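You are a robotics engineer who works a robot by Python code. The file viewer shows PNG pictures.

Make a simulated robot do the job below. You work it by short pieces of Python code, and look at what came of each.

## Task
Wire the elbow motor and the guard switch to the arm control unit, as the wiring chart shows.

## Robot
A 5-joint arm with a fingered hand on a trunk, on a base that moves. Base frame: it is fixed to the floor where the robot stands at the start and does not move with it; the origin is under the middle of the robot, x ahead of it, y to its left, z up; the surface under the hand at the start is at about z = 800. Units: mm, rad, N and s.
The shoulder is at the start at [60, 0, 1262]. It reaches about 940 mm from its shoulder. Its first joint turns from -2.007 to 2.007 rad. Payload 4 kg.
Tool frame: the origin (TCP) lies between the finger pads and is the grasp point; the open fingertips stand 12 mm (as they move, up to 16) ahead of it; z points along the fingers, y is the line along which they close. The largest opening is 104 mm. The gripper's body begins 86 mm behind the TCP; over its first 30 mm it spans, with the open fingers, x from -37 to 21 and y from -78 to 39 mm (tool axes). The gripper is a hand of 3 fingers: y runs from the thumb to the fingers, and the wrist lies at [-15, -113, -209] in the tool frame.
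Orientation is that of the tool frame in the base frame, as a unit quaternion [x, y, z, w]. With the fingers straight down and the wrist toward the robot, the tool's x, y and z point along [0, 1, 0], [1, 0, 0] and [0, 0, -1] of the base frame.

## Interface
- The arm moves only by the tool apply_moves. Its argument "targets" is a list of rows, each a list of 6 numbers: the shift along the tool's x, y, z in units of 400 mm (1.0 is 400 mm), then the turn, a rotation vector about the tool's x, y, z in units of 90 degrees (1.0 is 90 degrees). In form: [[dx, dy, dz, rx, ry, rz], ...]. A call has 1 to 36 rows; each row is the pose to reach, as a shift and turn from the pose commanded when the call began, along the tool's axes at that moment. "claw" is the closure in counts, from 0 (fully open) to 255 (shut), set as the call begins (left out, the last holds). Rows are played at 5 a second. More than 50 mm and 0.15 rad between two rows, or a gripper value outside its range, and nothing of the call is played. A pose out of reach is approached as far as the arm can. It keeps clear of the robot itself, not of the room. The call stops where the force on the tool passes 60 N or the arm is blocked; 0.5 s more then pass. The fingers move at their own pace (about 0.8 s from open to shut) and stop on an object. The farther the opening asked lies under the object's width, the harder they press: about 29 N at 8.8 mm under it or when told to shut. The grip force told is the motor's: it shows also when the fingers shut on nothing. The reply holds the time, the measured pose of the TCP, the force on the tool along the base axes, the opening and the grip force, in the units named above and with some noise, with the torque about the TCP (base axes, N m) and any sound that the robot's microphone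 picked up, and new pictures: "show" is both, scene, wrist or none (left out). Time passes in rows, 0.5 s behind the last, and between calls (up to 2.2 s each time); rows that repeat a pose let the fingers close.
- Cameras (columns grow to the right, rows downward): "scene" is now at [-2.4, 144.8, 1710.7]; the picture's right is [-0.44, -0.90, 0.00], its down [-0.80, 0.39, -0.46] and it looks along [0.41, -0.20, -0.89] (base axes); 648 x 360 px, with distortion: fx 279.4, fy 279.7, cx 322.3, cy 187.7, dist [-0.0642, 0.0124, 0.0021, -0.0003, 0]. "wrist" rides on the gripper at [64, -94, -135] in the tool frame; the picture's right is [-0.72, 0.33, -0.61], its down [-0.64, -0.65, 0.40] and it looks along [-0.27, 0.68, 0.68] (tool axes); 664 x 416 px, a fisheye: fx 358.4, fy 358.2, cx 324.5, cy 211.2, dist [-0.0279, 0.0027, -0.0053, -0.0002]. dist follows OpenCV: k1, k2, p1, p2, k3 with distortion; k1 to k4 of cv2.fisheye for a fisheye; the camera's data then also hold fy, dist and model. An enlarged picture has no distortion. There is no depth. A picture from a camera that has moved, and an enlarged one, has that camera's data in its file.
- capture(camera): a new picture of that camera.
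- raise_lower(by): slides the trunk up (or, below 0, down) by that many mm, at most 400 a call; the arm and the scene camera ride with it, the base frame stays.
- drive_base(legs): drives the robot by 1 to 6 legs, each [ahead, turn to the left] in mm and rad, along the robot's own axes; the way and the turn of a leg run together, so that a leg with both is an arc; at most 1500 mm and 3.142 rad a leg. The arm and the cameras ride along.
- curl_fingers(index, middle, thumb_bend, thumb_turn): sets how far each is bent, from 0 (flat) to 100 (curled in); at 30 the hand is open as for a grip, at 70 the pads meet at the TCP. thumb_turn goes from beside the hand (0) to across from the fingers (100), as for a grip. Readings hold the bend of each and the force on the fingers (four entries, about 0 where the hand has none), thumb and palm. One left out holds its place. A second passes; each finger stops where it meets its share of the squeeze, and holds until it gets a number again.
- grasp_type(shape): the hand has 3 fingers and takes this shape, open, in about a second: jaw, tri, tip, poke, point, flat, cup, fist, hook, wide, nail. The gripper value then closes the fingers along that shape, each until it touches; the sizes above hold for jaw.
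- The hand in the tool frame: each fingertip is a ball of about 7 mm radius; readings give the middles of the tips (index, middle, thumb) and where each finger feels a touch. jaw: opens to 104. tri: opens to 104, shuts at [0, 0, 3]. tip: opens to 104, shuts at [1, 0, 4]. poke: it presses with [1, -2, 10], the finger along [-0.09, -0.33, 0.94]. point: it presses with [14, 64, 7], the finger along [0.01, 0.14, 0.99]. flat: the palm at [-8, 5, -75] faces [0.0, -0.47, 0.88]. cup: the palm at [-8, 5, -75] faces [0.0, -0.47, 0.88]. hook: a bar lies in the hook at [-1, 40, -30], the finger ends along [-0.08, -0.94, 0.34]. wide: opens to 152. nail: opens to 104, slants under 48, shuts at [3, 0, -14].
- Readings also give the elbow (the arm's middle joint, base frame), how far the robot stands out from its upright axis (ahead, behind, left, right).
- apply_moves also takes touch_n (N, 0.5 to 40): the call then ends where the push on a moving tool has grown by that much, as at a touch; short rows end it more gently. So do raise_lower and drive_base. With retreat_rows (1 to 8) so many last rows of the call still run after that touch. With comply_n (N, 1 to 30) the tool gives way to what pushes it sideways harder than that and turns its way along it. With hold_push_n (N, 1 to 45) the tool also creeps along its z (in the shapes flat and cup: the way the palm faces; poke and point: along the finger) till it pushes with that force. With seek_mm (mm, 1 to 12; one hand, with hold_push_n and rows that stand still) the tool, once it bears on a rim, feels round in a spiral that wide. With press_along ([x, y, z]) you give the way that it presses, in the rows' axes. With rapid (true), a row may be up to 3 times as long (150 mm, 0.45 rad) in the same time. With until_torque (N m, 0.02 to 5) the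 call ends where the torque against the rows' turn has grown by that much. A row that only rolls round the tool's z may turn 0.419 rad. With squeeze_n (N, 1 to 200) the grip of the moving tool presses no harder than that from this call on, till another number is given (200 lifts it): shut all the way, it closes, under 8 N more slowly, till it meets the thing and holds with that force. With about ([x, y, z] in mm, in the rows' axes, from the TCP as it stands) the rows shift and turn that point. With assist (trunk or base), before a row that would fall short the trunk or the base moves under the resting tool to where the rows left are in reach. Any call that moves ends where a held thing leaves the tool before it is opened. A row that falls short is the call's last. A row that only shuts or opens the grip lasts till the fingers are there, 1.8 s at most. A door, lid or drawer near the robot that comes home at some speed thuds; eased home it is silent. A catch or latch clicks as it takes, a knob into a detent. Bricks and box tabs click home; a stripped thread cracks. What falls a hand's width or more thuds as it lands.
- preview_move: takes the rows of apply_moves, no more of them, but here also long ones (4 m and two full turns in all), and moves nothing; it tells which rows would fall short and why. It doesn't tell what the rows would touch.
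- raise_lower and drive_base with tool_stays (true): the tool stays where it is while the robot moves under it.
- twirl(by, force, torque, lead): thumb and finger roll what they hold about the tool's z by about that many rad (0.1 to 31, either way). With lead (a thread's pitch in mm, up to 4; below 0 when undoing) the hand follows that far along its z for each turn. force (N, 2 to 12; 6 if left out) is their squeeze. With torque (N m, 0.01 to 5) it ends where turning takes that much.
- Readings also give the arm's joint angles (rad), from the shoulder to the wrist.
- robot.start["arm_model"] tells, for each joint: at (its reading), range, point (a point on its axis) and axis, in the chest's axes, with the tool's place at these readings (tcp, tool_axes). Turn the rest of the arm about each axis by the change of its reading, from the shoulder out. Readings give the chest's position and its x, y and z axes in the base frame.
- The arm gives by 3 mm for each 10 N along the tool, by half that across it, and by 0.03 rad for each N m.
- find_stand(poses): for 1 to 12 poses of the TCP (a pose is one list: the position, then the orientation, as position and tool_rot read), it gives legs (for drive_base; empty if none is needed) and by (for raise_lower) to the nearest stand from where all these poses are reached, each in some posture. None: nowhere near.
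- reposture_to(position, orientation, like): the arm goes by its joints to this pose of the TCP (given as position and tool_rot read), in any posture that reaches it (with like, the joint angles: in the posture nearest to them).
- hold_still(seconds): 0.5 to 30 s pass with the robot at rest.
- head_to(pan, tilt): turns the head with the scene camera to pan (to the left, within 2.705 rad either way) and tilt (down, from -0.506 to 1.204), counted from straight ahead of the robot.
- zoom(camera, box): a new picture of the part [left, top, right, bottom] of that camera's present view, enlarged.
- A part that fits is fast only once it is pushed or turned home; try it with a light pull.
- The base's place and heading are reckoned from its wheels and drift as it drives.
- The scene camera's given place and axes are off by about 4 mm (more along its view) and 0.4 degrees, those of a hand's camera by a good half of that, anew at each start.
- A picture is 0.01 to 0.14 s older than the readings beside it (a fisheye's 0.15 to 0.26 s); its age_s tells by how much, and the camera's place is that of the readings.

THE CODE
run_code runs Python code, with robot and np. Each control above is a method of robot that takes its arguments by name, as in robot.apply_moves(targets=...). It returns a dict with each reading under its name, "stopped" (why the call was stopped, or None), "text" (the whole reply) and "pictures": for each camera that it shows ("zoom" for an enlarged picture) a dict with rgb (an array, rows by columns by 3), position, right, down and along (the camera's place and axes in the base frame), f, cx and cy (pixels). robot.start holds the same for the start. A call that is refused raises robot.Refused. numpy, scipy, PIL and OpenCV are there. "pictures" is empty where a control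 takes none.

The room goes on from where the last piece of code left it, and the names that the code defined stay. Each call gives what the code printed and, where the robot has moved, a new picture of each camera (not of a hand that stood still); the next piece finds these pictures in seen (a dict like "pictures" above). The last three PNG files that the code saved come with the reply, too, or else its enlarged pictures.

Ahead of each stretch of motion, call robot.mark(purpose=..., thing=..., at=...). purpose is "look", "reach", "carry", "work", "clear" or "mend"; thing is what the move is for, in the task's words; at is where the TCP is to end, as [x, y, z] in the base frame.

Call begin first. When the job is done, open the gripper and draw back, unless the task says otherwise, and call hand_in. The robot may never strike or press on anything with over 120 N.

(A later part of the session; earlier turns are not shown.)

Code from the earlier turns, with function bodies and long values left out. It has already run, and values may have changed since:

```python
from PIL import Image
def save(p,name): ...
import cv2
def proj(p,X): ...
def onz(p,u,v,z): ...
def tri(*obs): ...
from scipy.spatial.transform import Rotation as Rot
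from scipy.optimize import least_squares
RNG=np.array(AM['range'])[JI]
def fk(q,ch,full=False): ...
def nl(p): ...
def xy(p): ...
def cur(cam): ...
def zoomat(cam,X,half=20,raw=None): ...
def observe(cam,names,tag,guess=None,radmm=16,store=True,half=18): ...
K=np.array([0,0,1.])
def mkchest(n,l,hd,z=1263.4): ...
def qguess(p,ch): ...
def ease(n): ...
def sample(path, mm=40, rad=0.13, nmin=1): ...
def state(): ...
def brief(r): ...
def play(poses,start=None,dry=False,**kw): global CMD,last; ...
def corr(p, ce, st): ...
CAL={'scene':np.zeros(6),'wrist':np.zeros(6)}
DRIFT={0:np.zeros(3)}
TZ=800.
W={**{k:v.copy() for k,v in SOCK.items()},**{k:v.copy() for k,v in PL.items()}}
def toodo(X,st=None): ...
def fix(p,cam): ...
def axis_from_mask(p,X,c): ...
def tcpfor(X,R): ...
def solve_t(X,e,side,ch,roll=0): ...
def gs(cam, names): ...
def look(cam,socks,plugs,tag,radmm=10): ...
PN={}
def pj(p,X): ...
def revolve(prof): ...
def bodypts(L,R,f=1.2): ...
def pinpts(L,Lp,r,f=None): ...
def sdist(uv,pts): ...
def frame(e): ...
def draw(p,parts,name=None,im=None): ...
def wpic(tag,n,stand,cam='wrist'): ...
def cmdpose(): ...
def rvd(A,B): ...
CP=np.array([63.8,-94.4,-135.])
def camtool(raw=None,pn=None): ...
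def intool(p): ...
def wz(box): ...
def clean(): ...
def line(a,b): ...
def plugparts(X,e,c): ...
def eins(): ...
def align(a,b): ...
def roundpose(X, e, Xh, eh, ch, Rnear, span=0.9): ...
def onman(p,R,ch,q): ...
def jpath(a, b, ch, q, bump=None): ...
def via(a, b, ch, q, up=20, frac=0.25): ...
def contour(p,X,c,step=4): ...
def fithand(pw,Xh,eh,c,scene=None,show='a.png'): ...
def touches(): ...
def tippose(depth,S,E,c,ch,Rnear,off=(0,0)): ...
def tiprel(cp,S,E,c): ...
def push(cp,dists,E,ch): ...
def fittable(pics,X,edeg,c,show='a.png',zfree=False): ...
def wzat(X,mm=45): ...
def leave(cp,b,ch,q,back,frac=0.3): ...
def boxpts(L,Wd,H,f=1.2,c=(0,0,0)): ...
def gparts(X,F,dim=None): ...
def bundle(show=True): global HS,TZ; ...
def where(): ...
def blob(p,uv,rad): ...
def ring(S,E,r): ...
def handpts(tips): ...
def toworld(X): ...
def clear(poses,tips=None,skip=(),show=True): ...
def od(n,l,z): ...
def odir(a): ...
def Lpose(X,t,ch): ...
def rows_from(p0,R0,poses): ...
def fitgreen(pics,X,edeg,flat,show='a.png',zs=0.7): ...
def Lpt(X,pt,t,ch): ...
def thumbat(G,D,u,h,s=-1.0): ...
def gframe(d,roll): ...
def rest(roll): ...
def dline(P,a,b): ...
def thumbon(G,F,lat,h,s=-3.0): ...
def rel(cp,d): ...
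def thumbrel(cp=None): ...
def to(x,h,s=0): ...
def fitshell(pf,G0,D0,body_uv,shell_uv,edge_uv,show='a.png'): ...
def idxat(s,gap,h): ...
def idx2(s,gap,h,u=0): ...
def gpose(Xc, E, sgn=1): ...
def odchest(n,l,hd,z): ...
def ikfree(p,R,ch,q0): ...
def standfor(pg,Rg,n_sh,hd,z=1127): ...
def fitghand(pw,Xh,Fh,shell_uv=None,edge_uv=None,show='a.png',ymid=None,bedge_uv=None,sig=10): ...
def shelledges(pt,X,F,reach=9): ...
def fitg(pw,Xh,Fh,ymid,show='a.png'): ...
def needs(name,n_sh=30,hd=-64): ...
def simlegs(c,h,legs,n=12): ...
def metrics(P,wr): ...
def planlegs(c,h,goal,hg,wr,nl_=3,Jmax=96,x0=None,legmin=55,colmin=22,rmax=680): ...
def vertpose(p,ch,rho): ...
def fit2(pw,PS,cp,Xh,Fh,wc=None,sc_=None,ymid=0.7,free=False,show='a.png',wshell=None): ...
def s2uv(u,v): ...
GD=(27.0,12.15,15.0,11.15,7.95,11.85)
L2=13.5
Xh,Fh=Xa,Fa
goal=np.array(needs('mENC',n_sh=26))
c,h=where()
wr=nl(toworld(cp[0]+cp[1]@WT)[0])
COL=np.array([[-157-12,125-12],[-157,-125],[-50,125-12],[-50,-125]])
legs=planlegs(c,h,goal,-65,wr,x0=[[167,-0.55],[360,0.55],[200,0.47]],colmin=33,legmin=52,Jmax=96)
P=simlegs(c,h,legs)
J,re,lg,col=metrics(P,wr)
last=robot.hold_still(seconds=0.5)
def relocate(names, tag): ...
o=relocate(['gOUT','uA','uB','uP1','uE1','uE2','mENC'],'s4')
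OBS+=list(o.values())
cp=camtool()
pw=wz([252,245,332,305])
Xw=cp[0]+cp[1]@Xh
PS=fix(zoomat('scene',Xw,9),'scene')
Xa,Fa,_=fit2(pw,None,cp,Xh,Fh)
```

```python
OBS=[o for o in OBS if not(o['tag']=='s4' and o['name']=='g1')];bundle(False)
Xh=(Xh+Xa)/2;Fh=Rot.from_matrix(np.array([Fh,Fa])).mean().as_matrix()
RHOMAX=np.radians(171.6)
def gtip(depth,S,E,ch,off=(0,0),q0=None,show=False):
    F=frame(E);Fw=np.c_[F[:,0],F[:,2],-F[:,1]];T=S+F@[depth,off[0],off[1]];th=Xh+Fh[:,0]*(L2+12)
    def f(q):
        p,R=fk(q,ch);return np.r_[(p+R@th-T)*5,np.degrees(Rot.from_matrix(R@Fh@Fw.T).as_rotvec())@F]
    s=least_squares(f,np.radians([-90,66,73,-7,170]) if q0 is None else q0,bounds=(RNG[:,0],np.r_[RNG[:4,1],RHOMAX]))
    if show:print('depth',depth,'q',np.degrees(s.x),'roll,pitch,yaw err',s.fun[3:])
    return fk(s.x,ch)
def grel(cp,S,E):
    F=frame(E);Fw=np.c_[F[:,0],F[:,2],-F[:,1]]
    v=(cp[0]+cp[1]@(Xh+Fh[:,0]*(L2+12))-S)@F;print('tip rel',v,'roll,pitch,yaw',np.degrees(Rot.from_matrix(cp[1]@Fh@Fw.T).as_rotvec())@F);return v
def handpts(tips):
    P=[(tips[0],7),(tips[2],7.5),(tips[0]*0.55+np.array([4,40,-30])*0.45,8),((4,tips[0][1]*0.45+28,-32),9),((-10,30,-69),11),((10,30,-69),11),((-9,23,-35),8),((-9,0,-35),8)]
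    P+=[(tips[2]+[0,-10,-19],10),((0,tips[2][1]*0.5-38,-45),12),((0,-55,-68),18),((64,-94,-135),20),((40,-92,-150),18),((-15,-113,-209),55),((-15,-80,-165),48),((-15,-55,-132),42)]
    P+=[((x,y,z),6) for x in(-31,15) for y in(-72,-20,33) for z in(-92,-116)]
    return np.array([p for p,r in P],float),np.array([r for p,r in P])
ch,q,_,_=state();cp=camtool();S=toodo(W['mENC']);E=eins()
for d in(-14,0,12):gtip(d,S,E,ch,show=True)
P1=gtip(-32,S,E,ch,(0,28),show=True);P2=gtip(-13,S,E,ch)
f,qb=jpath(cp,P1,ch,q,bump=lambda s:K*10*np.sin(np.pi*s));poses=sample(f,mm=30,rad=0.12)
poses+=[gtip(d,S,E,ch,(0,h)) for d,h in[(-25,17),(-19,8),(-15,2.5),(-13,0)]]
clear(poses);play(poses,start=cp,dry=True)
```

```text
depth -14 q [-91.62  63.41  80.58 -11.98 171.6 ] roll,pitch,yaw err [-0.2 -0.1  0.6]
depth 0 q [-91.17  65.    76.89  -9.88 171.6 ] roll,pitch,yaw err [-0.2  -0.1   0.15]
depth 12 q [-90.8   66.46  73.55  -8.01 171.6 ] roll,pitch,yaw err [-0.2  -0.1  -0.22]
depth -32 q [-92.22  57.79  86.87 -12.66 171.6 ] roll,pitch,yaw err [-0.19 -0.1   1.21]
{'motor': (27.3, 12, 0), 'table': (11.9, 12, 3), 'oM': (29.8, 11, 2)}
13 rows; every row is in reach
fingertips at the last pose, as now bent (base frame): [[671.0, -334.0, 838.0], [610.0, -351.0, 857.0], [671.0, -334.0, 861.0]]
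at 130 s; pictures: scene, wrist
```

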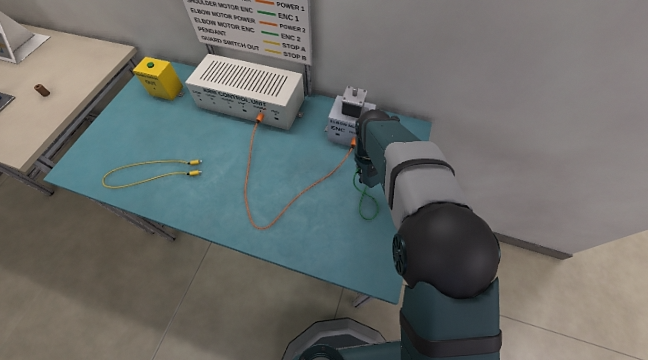

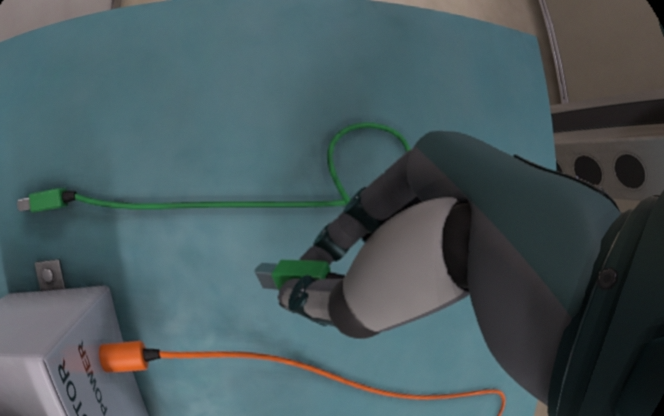

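```python
robot.mark(purpose='carry',thing='green lead, right plug, to the motor ENC socket',at=list(P2[0]))
play(poses[:-4],start=cp)
if last['stopped'] is None:
    c2=camtool();grel(c2,S,E);play(poses[-4:],start=c2,touch_n=8)
last=robot.hold_still(seconds=0.5);brief(last);cp=camtool();grel(cp,S,E)
clean();pw=wz([215,235,335,335]);save(pw,'b.png')
PS=fix(zoomat('scene',S-20*E,16),'scene');draw(PS,gparts(cp[0]+cp[1]@Xh,cp[1]@Fh),'c.png');
```

```text
pos [ 648.7 -330.3  879.2] F [0.3, -1.1, 0.1] T [0.02, -0.03, -0.03] w 7.3 gf 10.8 stopped None
  tips [[2.5, 12.0, 5.2], [-8.7, -2.2, -59.4], [3.2, -10.4, 3.3]] ff [11.3, 0.0, 0.0, 0.0, 11.1, 0.1] q [-92.3  58.   86.3 -12.5 171.7]
  > touch: [[2.7, 7.7, 4.0], -, [2.8, -4.7, 3.5]]
  > joints allow a turn about the tool's z of: [0.0, 0.0]
  err [0.93 1.58 0.63] [ 0.14 -0.08 -0.04] 9 rows
tip rel [-31.77   0.42  28.56] roll,pitch,yaw [ 0.01 -0.23  1.19]
pos [ 666.  -332.3  850.3] F [0.4, 0.5, 0.1] T [0.0, -0.04, 0.0] w 7.3 gf 11.0 stopped None
  tips [[2.5, 12.0, 5.2], [-8.7, -2.2, -59.4], [3.2, -10.4, 3.3]] ff [11.3, 0.0, 0.0, 0.0, 11.0, 0.0] q [-91.6  63.5  80.1 -11.4 171.3]
  > touch: [[2.6, 8.3, 4.0], -, [3.2, -5.3, 2.4]]
  > joints allow a turn about the tool's z of: [0.0, 0.0]
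  err [-0.69  1.23 -0.27] [-0.27  0.15  0.22] 4 rows
pos [ 666.2 -332.3  850.2] F [-0.1, -0.5, -0.2] T [0.0, 0.04, 0.05] w 7.3 gf 11.2 stopped None
  tips [[2.5, 12.0, 5.2], [-8.7, -2.2, -59.4], [3.2, -10.4, 3.3]] ff [11.3, 0.0, 0.0, 0.0, 11.1, 0.1] q [-91.6  63.5  80.1 -11.3 171.3]
  > mean force: [-0.23, -0.05, -0.1]
  > touch: [[1.7, 7.9, 4.1], -, [2.9, -5.0, 3.0]]
tip rel [-13.46  -0.19  -0.49] roll,pitch,yaw [-0.51  0.01  0.74]
at 135 s; pictures: scene, wrist, b.png, c.png
```

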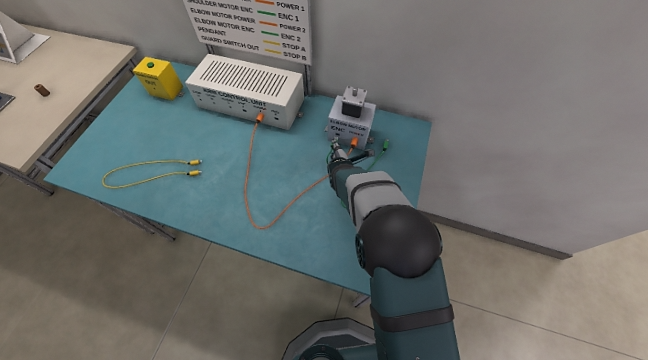

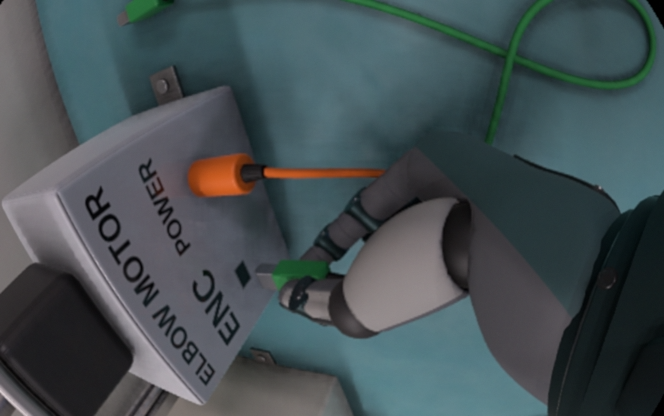

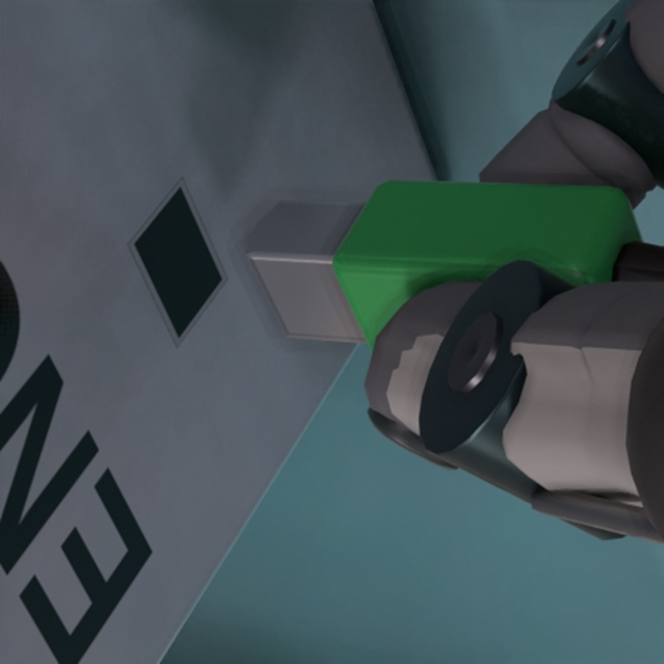

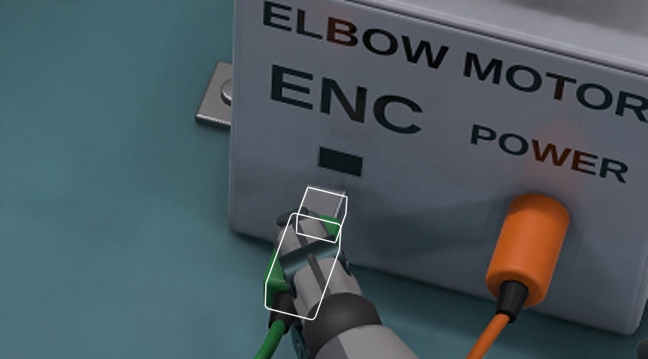

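```python
clean();look('wrist',['mENC'],[],'s4b',radmm=6);look('scene',['mENC'],[],'s4b',radmm=6);bundle();clean()
pw=wz([252,245,332,305]);Xa,Fa,_=fit2(pw,None,cp,Xh,Fh,wshell=np.zeros((0,2)))
S=toodo(W['mENC']);E=eins();cp=camtool(pn=PN['s4b']);grel(cp,S,E)
def sockpts(S,E,w=13.5,h=9.4): return S+np.array([[0,a*w/2,b*h/2] for a in(-1,1) for b in(-1,1)])@frame(E).T
p=wz([228,240,308,310]);pf=corr(p,CAL['wrist']+PN['s4b'],np.zeros(3));draw(pf,gparts(cp[0]+cp[1]@Xh,cp[1]@Fh)+[sockpts(S,E)],'b.png')
ps=zoomat('scene',S-12*E,7);PS=fix(ps,'scene');im=draw(PS,gparts(cp[0]+cp[1]@Xh,cp[1]@Fh)+[sockpts(S,E)])
Image.fromarray(cv2.resize(np.hstack([im[:,200:450],PS['rgb'][:,200:450]]),None,fx=2.5,fy=2.5,interpolation=cv2.INTER_CUBIC)).save('c.png')
```

```text
mENC [365.7 310.6] off mm [ 1.1 -0.1] area mm2 80.9 0.96
mENC [319.  183.9] off mm [0.1 0.3] area mm2 78.4 0.96
cal {'scene': array([ 0.99, -3.32,  1.62,  0.31, -0.02, -0.14]), 'wrist': array([-0.12, -0.23,  0.65, -0.07, -0.07,  0.22])}
table 799.56 hs 49.8 [0.85 0.43] drift [10.37 -2.74  0.52] s4b [-0.28  0.01 -0.07 -0.   -0.02  0.  ]
rms 0.14 []
unit normal -5.403145330022582
Xh [2.41 0.82 5.19] t 58.92 nose+y -1.88 roll 6.56 twist 4.65 tip [15.56 -0.02 27.01] shift [-0.  0.] dim [27.   12.15 15.   11.15  7.95 11.85] sd [0.27 0.51 0.73 0.77 0.77 0.93] cost 5.1
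tip rel [-12.72  -0.32  -0.11] roll,pitch,yaw [-0.51 -0.01  0.75]
at 135 s; pictures: a.png, b.png, c.png
```

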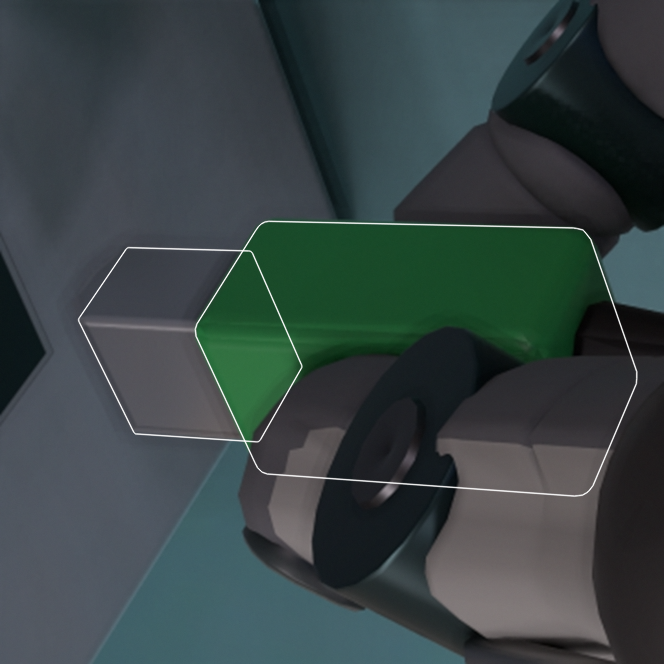

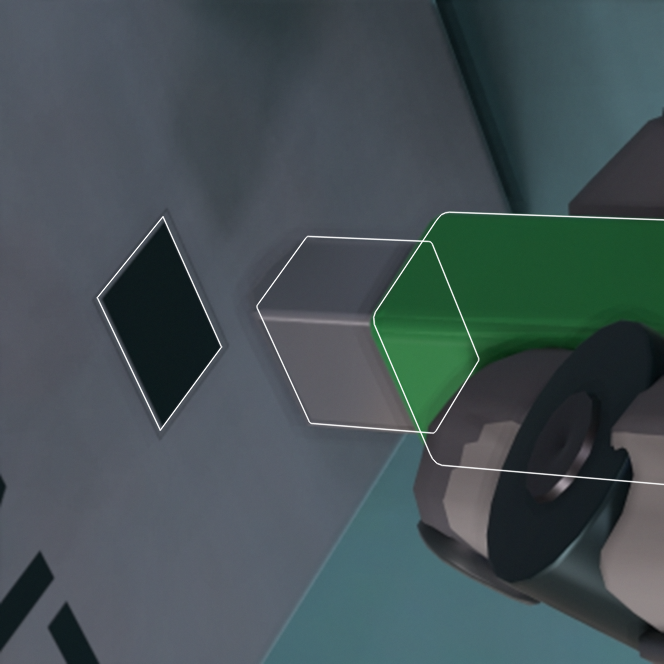

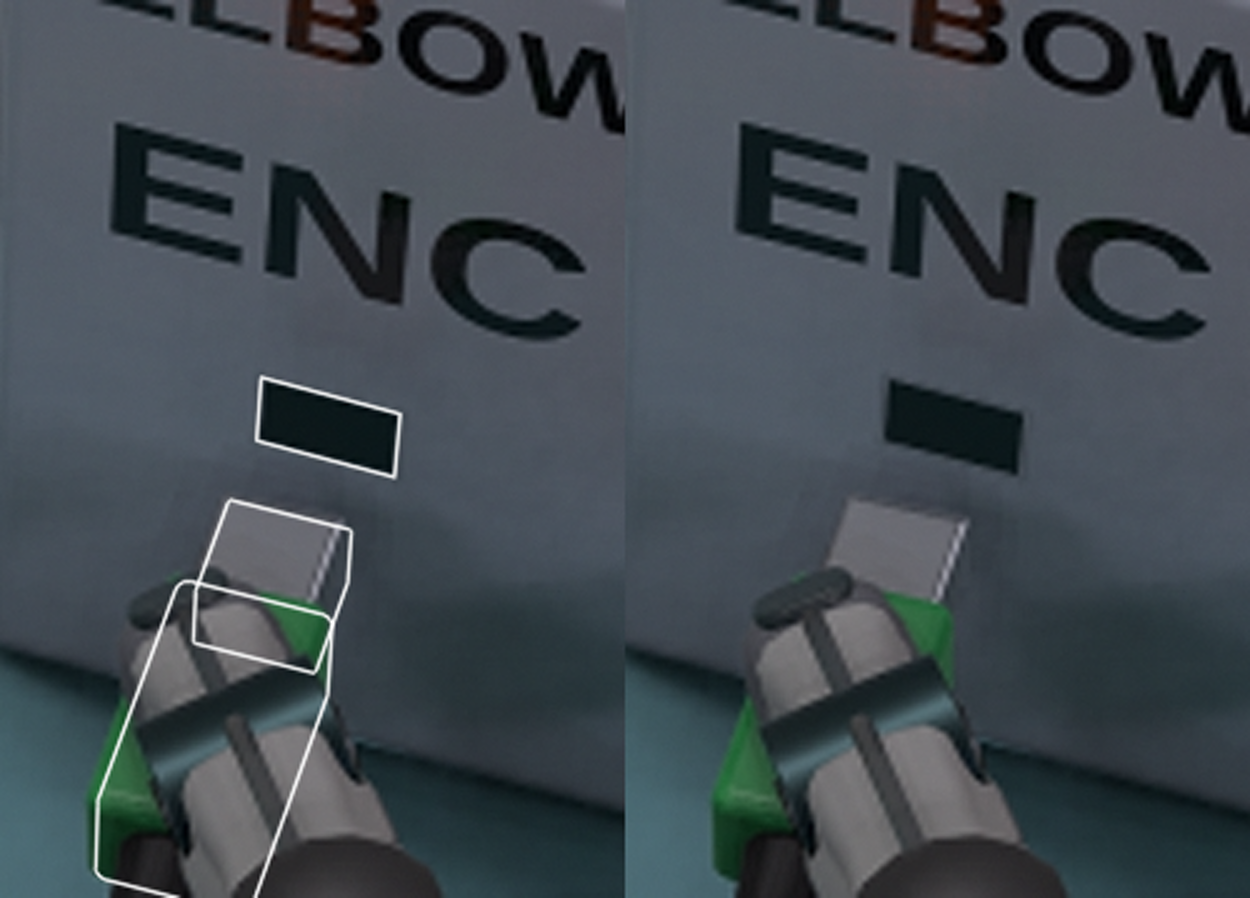

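```python
def s25(u,v): return ((u-625+0.5)/2.5-0.5+200,(v+0.5)/2.5-0.5)
Xb,Fb,_=fit2(pw,None,cp,Xa,Fa,wc={(1,1):(84,321),(-1,1):(128,248),(1,-1):(134,432)},wshell=np.zeros((0,2)),show=None)
def combine(cp,Xh,Fh,PS,obs,S,sockuv):
    cs=np.array([[L2+GD[3],a*GD[4]/2,b*GD[5]/2] for a,b in obs]);X=(cs@Fh.T+Xh)@cp[1].T+cp[0]
    ray_=cp[1]@(Xh-CP);ray_/=np.linalg.norm(ray_);sh=np.array(sockuv)-pj(PS,S)[0];s2=PS['f']/np.linalg.norm(S-PS['position'])
    f=lambda d:np.r_[((pj(PS,X+d)+sh-np.array(list(obs.values())))/s2/0.3).ravel(),np.cross(d,ray_)/0.15,d@ray_/1.5]
    s=least_squares(f,np.zeros(3));print('shift',s.x@frame(E),'res',s.fun);return s.x
d=combine(cp,Xb,Fb,PS,{(1,-1):s25(850,499),(1,1):s25(968,521)},S,s25(953,426.5))
Xh,Fh=Xb+cp[1].T@d,Fb;grel(cp,S,E)
ch,q,_,_=state()
for dd in(0,12):gtip(dd,S,E,ch,show=True)
```

```text
Xh [2.3  1.03 5.48] t 59.45 nose+y -1.49 roll 6.44 twist 4.78 tip [15.26  0.36 27.43] shift [-0. -0.] dim [27.   12.15 15.   11.15  7.95 11.85] sd [0.22 0.42 0.61 0.53 0.42 0.66] cost 13.9
shift [-0.09 -0.08  0.05] res [-0.89 -1.02  0.97  0.45  0.11 -0.25 -0.13 -0.08]
tip rel [-12.4    0.32  -0.27] roll,pitch,yaw [-1.94 -0.03  1.77]
depth 0 q [-91.16  65.03  77.4  -11.05 171.6 ] roll,pitch,yaw err [-1.36 -0.67  1.18]
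depth 12 q [-90.78  66.47  74.09  -9.18 171.6 ] roll,pitch,yaw err [-1.36 -0.66  0.8 ]
at 135 s; pictures: none, as the robot has not moved
```

```python
poses=[gtip(d_,S,E,ch) for d_ in(-9,-5.5,-2.5,-0.5,1.5,3.5,5.5,7.5,9.5)]
robot.mark(purpose='work',thing='green lead, right plug, into the motor ENC socket',at=list(gtip(12,S,E,ch)[0]))
play(poses,start=cp,touch_n=4)
last=robot.hold_still(seconds=0.5);brief(last);cp=camtool(pn=PN['s4b']);grel(cp,S,E)
clean();p=wz([240,240,320,310]);pf=corr(p,CAL['wrist']+PN['s4b'],np.zeros(3));draw(pf,gparts(cp[0]+cp[1]@Xh,cp[1]@Fh)[:1]+[sockpts(S,E,13,8.9)],'b.png')
save(zoomat('scene',S-12*E,7),'c.png')
```

```text
pos [ 681.4 -335.   850.3] F [-1.5, -0.2, 0.9] T [-0.02, 0.01, -0.01] w 7.3 gf 11.2 stopped stopped in row 7: the force on the tool changed by as much as was asked; the commanded pose now lies on the row's line, as far along as the tool got
  tips [[2.5, 12.0, 5.2], [-8.7, -2.2, -59.4], [3.2, -10.4, 3.3]] ff [11.2, 0.0, 0.0, 0.0, 11.8, 0.0] q [-91.1  65.3  76.7 -10.7 171.7]
  > touch: [[2.4, 8.1, 3.6], -, [3.6, -5.4, 3.7]]
  > joints allow a turn about the tool's z of: [0.0, 0.0]
  > stopped in row 7: the force on the tool changed by as much as was asked; the commanded pose now lies on the row's line, as far along as the tool got
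  err [-6.85  1.04  0.07] [ 0.08 -0.06  0.23] 9 rows
pos [ 681.4 -335.   850.2] F [-0.1, 0.9, 0.1] T [-0.01, -0.02, 0.01] w 7.3 gf 11.2 stopped None
  tips [[2.5, 12.0, 5.2], [-8.7, -2.2, -59.4], [3.2, -10.4, 3.3]] ff [11.1, 0.0, 0.1, 0.0, 11.7, 0.1] q [-91.1  65.3  76.7 -10.7 171.7]
  > mean force: [0.35, -0.46, 0.3]
  > touch: [[1.2, 7.4, 4.5], -, [3.7, -4.8, 3.8]]
tip rel [ 1.56 -0.53  1.02] roll,pitch,yaw [-1.18 -0.79  0.93]
at 137 s; pictures: scene, wrist, b.png, c.png
```

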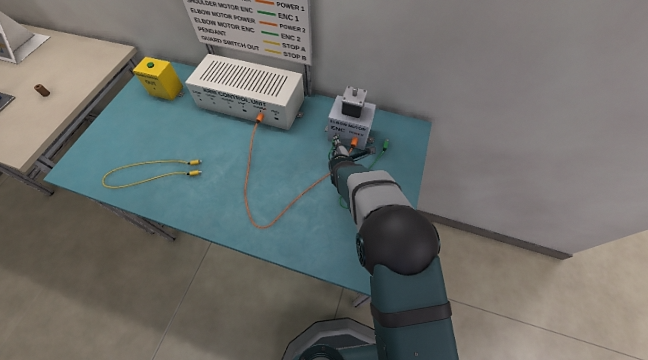

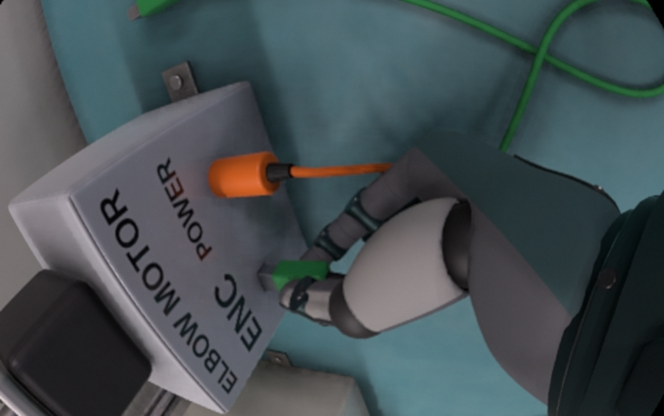

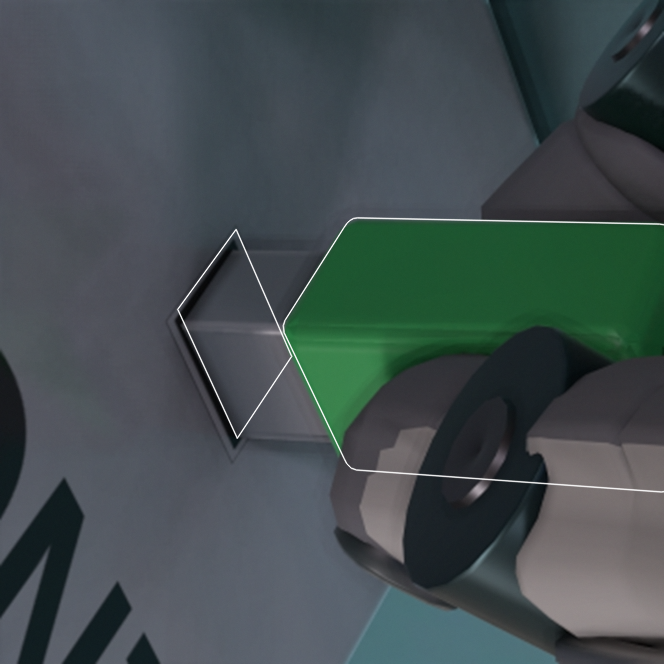

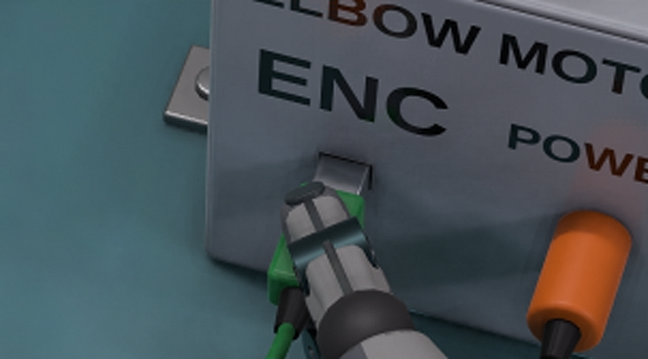

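```python
def gpush(cp,dists):
    v=(cp[0]+cp[1]@(Xh+Fh[:,0]*(L2+12))-S)@frame(E)
    return [gtip(v[0]+d_,S,E,ch,(v[1],v[2])) for d_ in dists]
ch,q,_,_=state()
poses=gpush(cp,np.r_[np.arange(1.5,16.6,1.5),16.5])
robot.mark(purpose='work',thing='green lead, right plug, press home',at=list(cp[0]+10*E))
play(poses,start=cp,touch_n=18)
cp=camtool(pn=PN['s4b']);grel(cp,S,E)
clean();p=wz([240,240,320,310]);draw(intool(p),gparts(Xh,Fh)[:1],'b.png')
save(zoomat('scene',S-12*E,7),'c.png')
```

```text
pos [ 693.1 -335.4  849.3] F [-9.8, 1.8, 1.0] T [0.0, -0.02, 0.01] w 7.4 gf 11.4 stopped None
  tips [[2.4, 11.2, 4.1], [-8.7, -2.2, -59.4], [4.2, -12.2, 3.8]] ff [10.9, 0.0, 0.1, 0.0, 12.5, 0.1] q [-90.7  67.1  72.7  -8.1 171.8]
  > touch: [[2.2, 5.7, 4.5], -, [3.7, -6.7, 4.2]]
  > joints allow a turn about the tool's z of: [0.0, 0.0]
  > heard: snap
  err [-3.62  1.91 -1.95] [-0.07  0.27 -0.15] 12 rows
tip rel [15.03 -0.66 -0.29] roll,pitch,yaw [-1.36 -0.45  0.49]
at 140 s; pictures: scene, wrist, b.png, c.png
```

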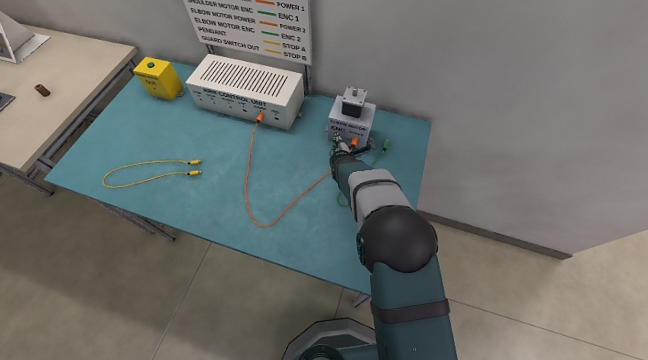

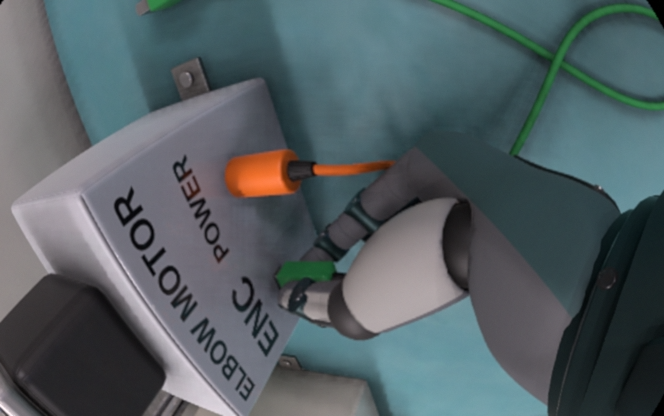

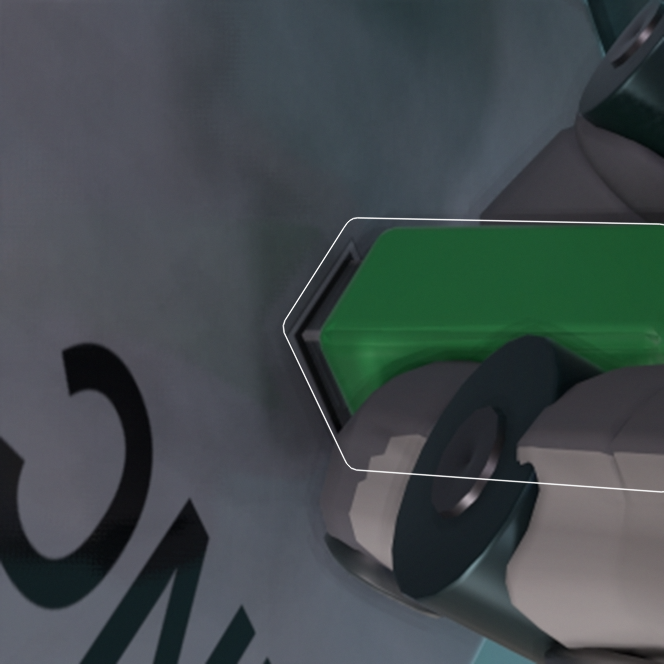

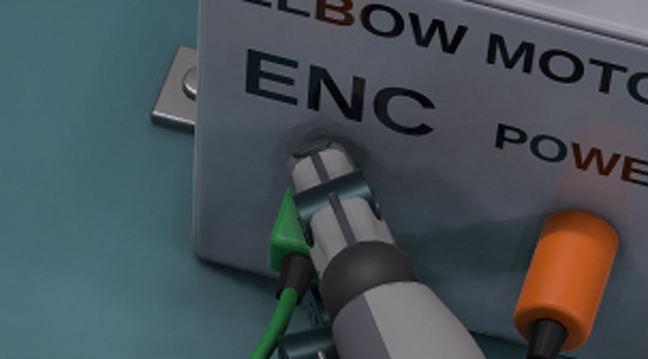

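```python
last=robot.hold_still(seconds=0.5);brief(last);cp=camtool(pn=PN['s4b'])
clean();pw=wz([252,245,332,305]);Xa,Fa,_=fit2(pw,None,cp,Xh-2.7*Fh[:,0],Fh,wshell=np.zeros((0,2)))
p=wz([262,262,302,292]);save(p,'b.png');PQ=intool(p)
```

```text
pos [ 692.8 -335.2  849.1] F [-10.6, 2.6, 2.3] T [0.02, 0.0, -0.02] w 7.3 gf 12.0 stopped None
  tips [[2.7, 10.5, 5.0], [-8.4, -2.6, -58.3], [5.6, -12.9, 3.7]] ff [11.1, 0.0, 0.1, 0.0, 12.8, 0.1] q [-90.7  67.1  72.7  -8.  171.8]
  > mean force: [-10.33, 2.21, 1.63]
  > touch: [[4.0, 6.2, 4.1], -, [4.4, -6.3, 4.0]]
Xh [1.3  0.13 2.64] t 60.05 nose+y -2.6 roll 8.99 twist 6.5 tip [14.02 -1.02 24.71] shift [ 0. -0.] dim [27.   12.15 15.   11.15  7.95 11.85] sd [0.27 0.48 0.68 1.06 0.8  1.05] cost 6.5
at 141 s; pictures: scene, wrist, a.png, b.png
```

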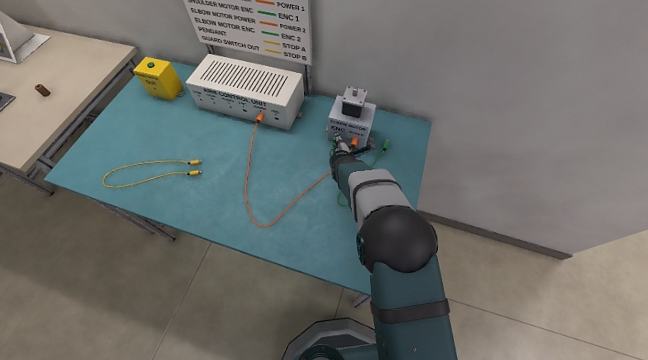

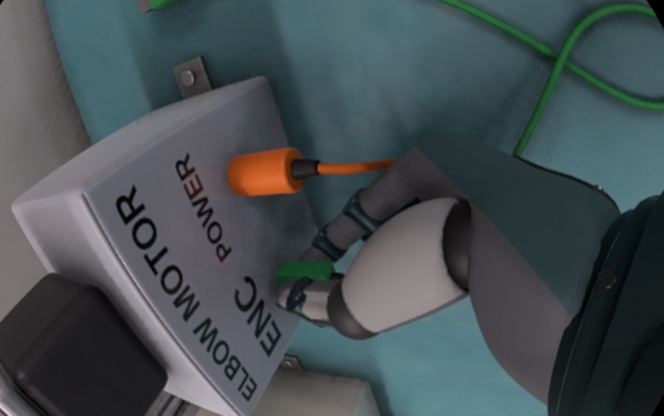

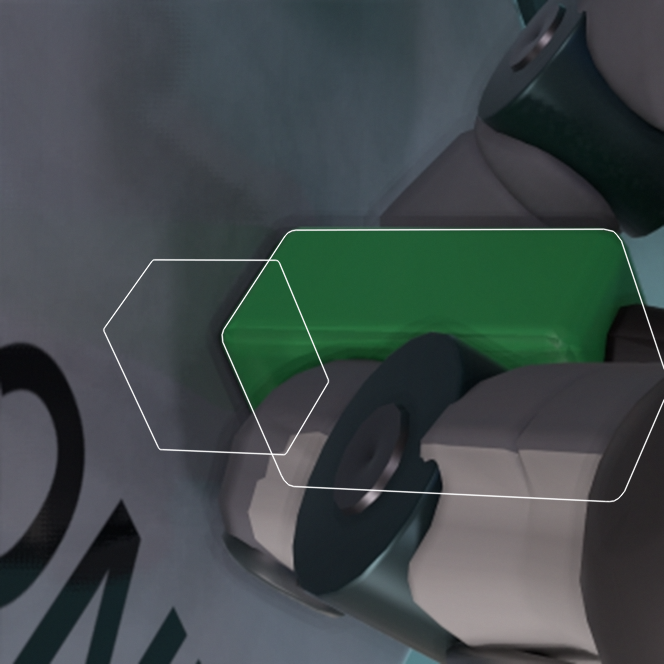

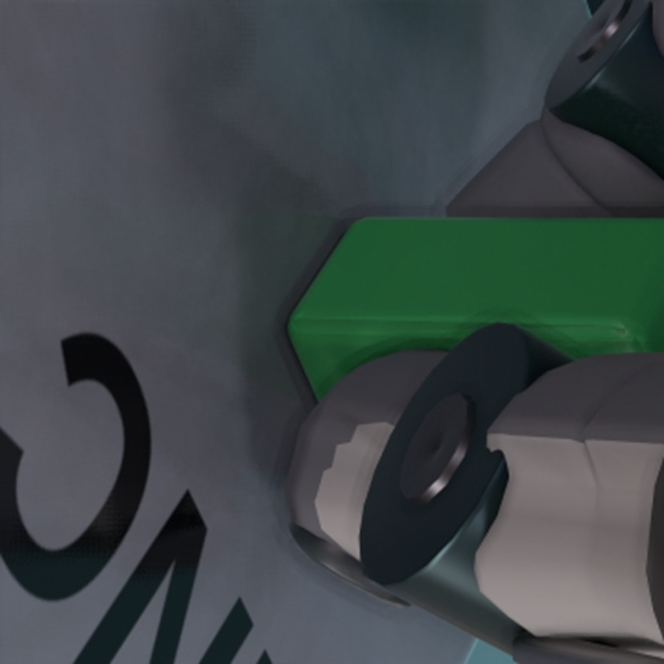

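```python
ch,q,_,_=state();cp=camtool()
def slide(cp,dists):
    out=[]
    for d_ in dists:
        p_=cp[0]+E*d_;out.append((p_,cp[1]))
    return out
robot.mark(purpose='work',thing='green lead, right plug, light pull to check',at=list(cp[0]-3*E))
play(slide(cp,[-3,-6,-8,-9,-9,-9]),start=cp)
clean();save(wz([262,262,302,292]),'b.png')
```

```text
pos [ 689.6 -335.5  849.5] F [5.0, 1.2, 1.1] T [-0.08, 0.01, 0.07] w 7.6 gf 9.1 stopped None
  tips [[2.7, 10.5, 5.0], [-8.4, -2.6, -58.3], [6.2, -12.3, 2.8]] ff [9.4, 0.0, 0.0, 0.0, 9.5, 0.0] q [-90.9  66.4  73.9  -8.7 171.7]
  > mean force: [5.16, 2.24, 0.04]
  > touch: [[4.4, 6.0, 4.3], -, [6.4, -7.8, 4.4]]
  > joints allow a turn about the tool's z of: [0.0, 0.0]
  err [ 5.32  0.29 -0.18] [-0.02  0.1   0.2 ] 6 rows
at 142 s; pictures: scene, wrist, b.png
```

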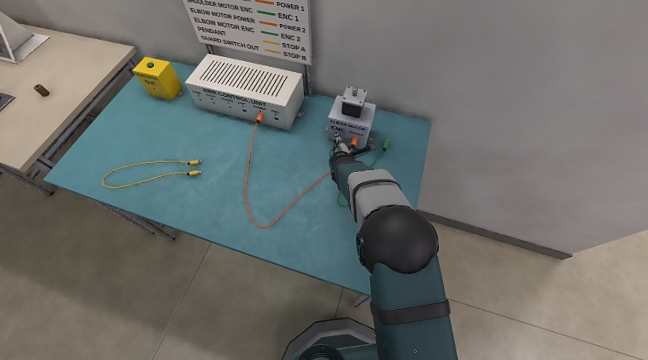

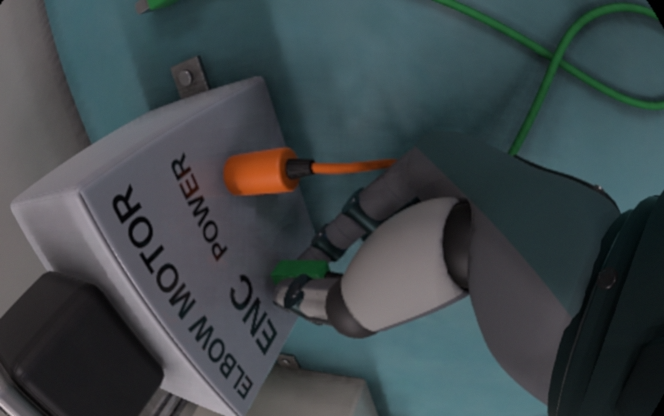

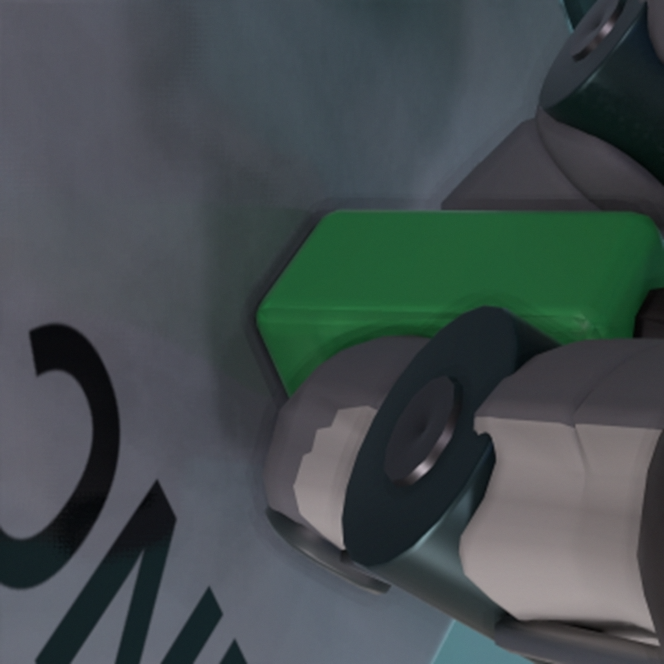

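```python
PSth=fix(zoomat('scene',cp[0]-50*cp[1][:,2]+40*K,22),'scene');CPth=camtool();PWth=intool(wz([300,190,500,380]));TIPth=np.array(last['fingertips'])
robot.mark(purpose='clear',thing='green lead, right plug',at=list(cp[0]-40*cp[1][:,2]))
last=robot.curl_fingers(index=60,thumb_bend=61);brief(last)
cp=camtool();ch,q,_,_=state()
pv=od(635,-375,905);qv=vertpose(pv,ch,np.radians(150));Rv=fk(qv,ch)[1];print(np.degrees(qv))
back=-42*cp[1][:,2]
f,qb=jpath((cp[0]+back+15*K,cp[1]),(pv,Rv),ch,q,bump=lambda s:K*14*np.sin(np.pi*s))
poses=[(cp[0]+back*k+K*h_,cp[1]) for k,h_ in[(0.25,0.5),(0.6,1.5),(1,15)]]
poses=[(p_,onman(p_,R_,ch,q)[0]) for p_,R_ in poses]+sample(f,mm=30,rad=0.13)
clear(poses)
if last['grip_force']<2 and play(poses,start=cp):
    last=robot.hold_still(seconds=0.5);clean();save(PSth,'a.png');save(PWth,'b.png')
    ps=zoomat('scene',S-12*E,10);save(ps,'c.png')
```

```text
pos [ 687.6 -335.7  850.5] F [-0.3, 0.0, 0.2] T [0.02, -0.02, -0.02] w 25.2 gf 0.0 stopped None
  tips [[4.8, 19.9, 3.6], [-8.4, -2.6, -58.3], [3.0, -19.8, 2.7]] ff [0.0, 0.1, 0.0, 0.0, 0.0, 0.1] q [-90.9  66.2  74.6  -9.  171.9]
  > mean force: [1.23, -0.01, 0.3]
[-84.38  53.09  69.91  56.99 150.  ]
{'motor': (15.0, 0, 0), 'table': (9.9, 0, 3), 'oM': (12.6, 3, 0)}
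pos [ 583.  -435.   904.7] F [-0.9, -0.5, -0.8] T [-0.02, 0.03, -0.02] w 25.2 gf 0.2 stopped None
  tips [[6.3, 20.6, 4.0], [-8.4, -2.6, -58.3], [3.0, -19.8, 2.7]] ff [0.0, 0.0, 0.0, 0.0, 0.1, 0.0] q [-84.5  52.8  70.3  56.8 150.2]
  > joints allow a turn about the tool's z of: [0.0, 0.0]
  err [ 1.19  1.72 -0.3 ] [ 0.14 -0.2  -0.22] 11 rows
at 147 s; pictures: scene, wrist, a.png, b.png, c.png
```

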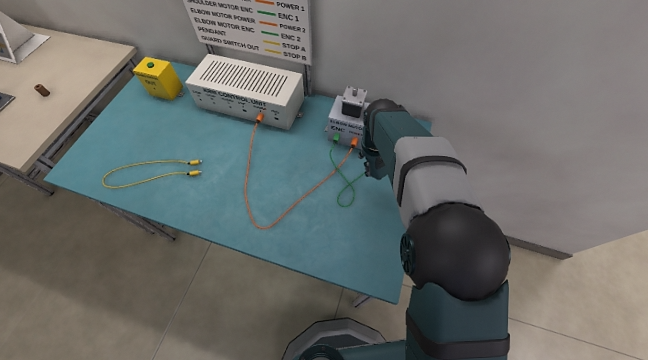

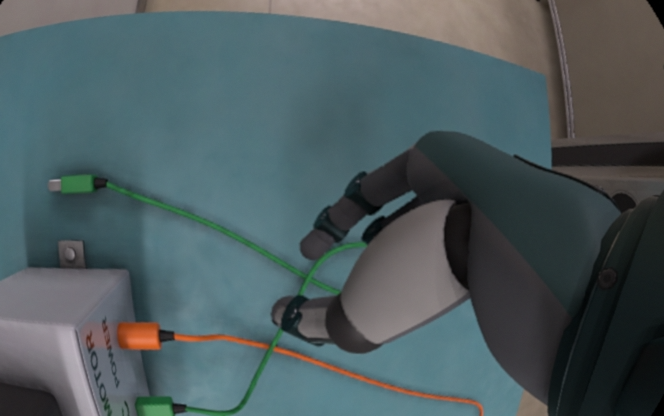

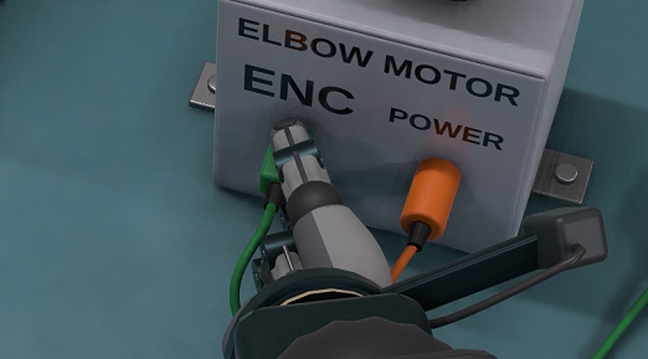

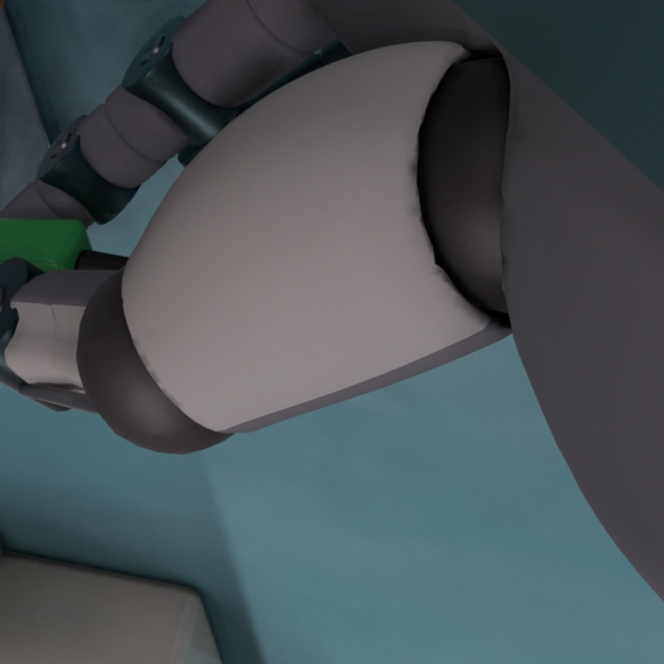

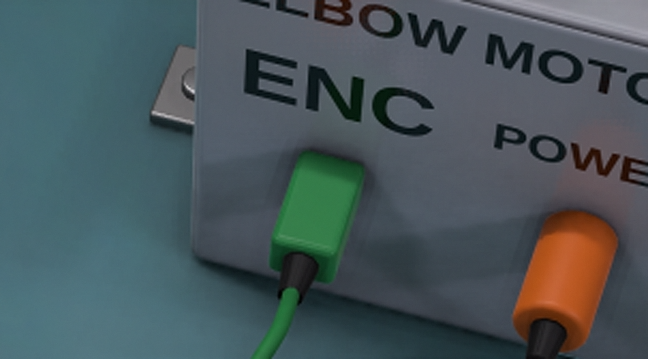

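```python
clean();cp=camtool();w_=fix(cur('wrist'),'wrist');s_=fix(cur('scene'),'scene')
for uv in[(245,398),(300,291),(322,256),(362,243),(338,293)]:
    X_=onz(w_,*uv,TZ+2);print(uv,nl(toworld(X_)[0]).round(),proj(s_,X_).round())
save(robot.zoom(camera='scene',box=[315,130,395,215])['pictures']['zoom'],'b.png')
G1,D1=fitgreen([wzat(toodo(W['g1']),25)],toodo(W['g1']),-5,False,zs=0.3)
# thumb's middle joint from the two earlier views
Pw=dict(PWth);Pw['position']=CPth[0]+CPth[1]@PWth['position']
for k in('right','down','along'):Pw[k]=CPth[1]@PWth[k]
X_,e_=tri((Pw,178,352),(PSth,312,205));print('thumb ball',CPth[1].T@(X_-CPth[0]),e_,'r',100/Pw['f']*np.linalg.norm(X_-Pw['position']))
```

```text
(245, 398) [ 669. -239.  802.] [322. 161.]
(300, 291) [ 618. -336.  802.] [347. 182.]
(322, 256) [ 600. -363.  802.] [354. 189.]
(362, 243) [ 566. -372.  802.] [354. 199.]
(338, 293) [ 586. -331.  802.] [343. 190.]
green [ 731.11 -499.92  807.25] n,l [ 790.11 -422.19  807.25] dir -5.32 rel 0.7 cost 28.6 of 275
thumb ball [  3.1  -31.21 -48.09] [1.29 1.29] r 12.35060415662876
at 147 s; pictures: b.png, a.png
```

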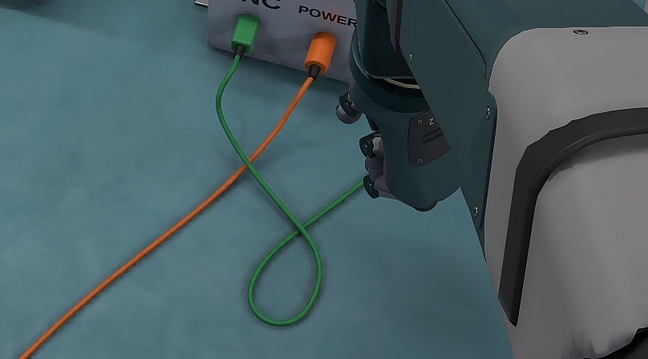

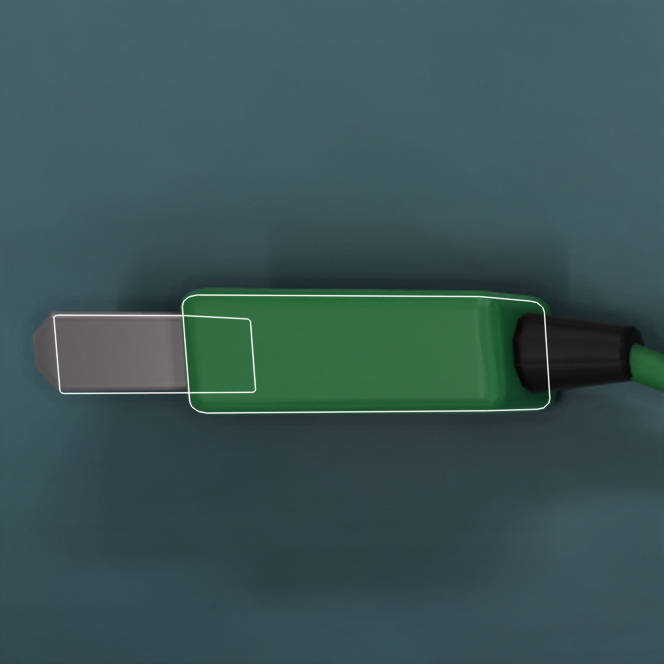

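```python
import inspect
r=robot.capture(camera='scene');im=r['pictures']['scene']['rgb']
Image.fromarray(cv2.resize(im,None,fx=2,fy=2,interpolation=cv2.INTER_CUBIC)).save('a.png')
r=robot.capture(camera='wrist');Image.fromarray(r['pictures']['wrist']['rgb']).save('b.png')
print(COL)
```

```text
[[-169  113]
 [-157 -125]
 [ -50  113]
 [ -50 -125]]
at 147 s; pictures: a.png, b.png
```

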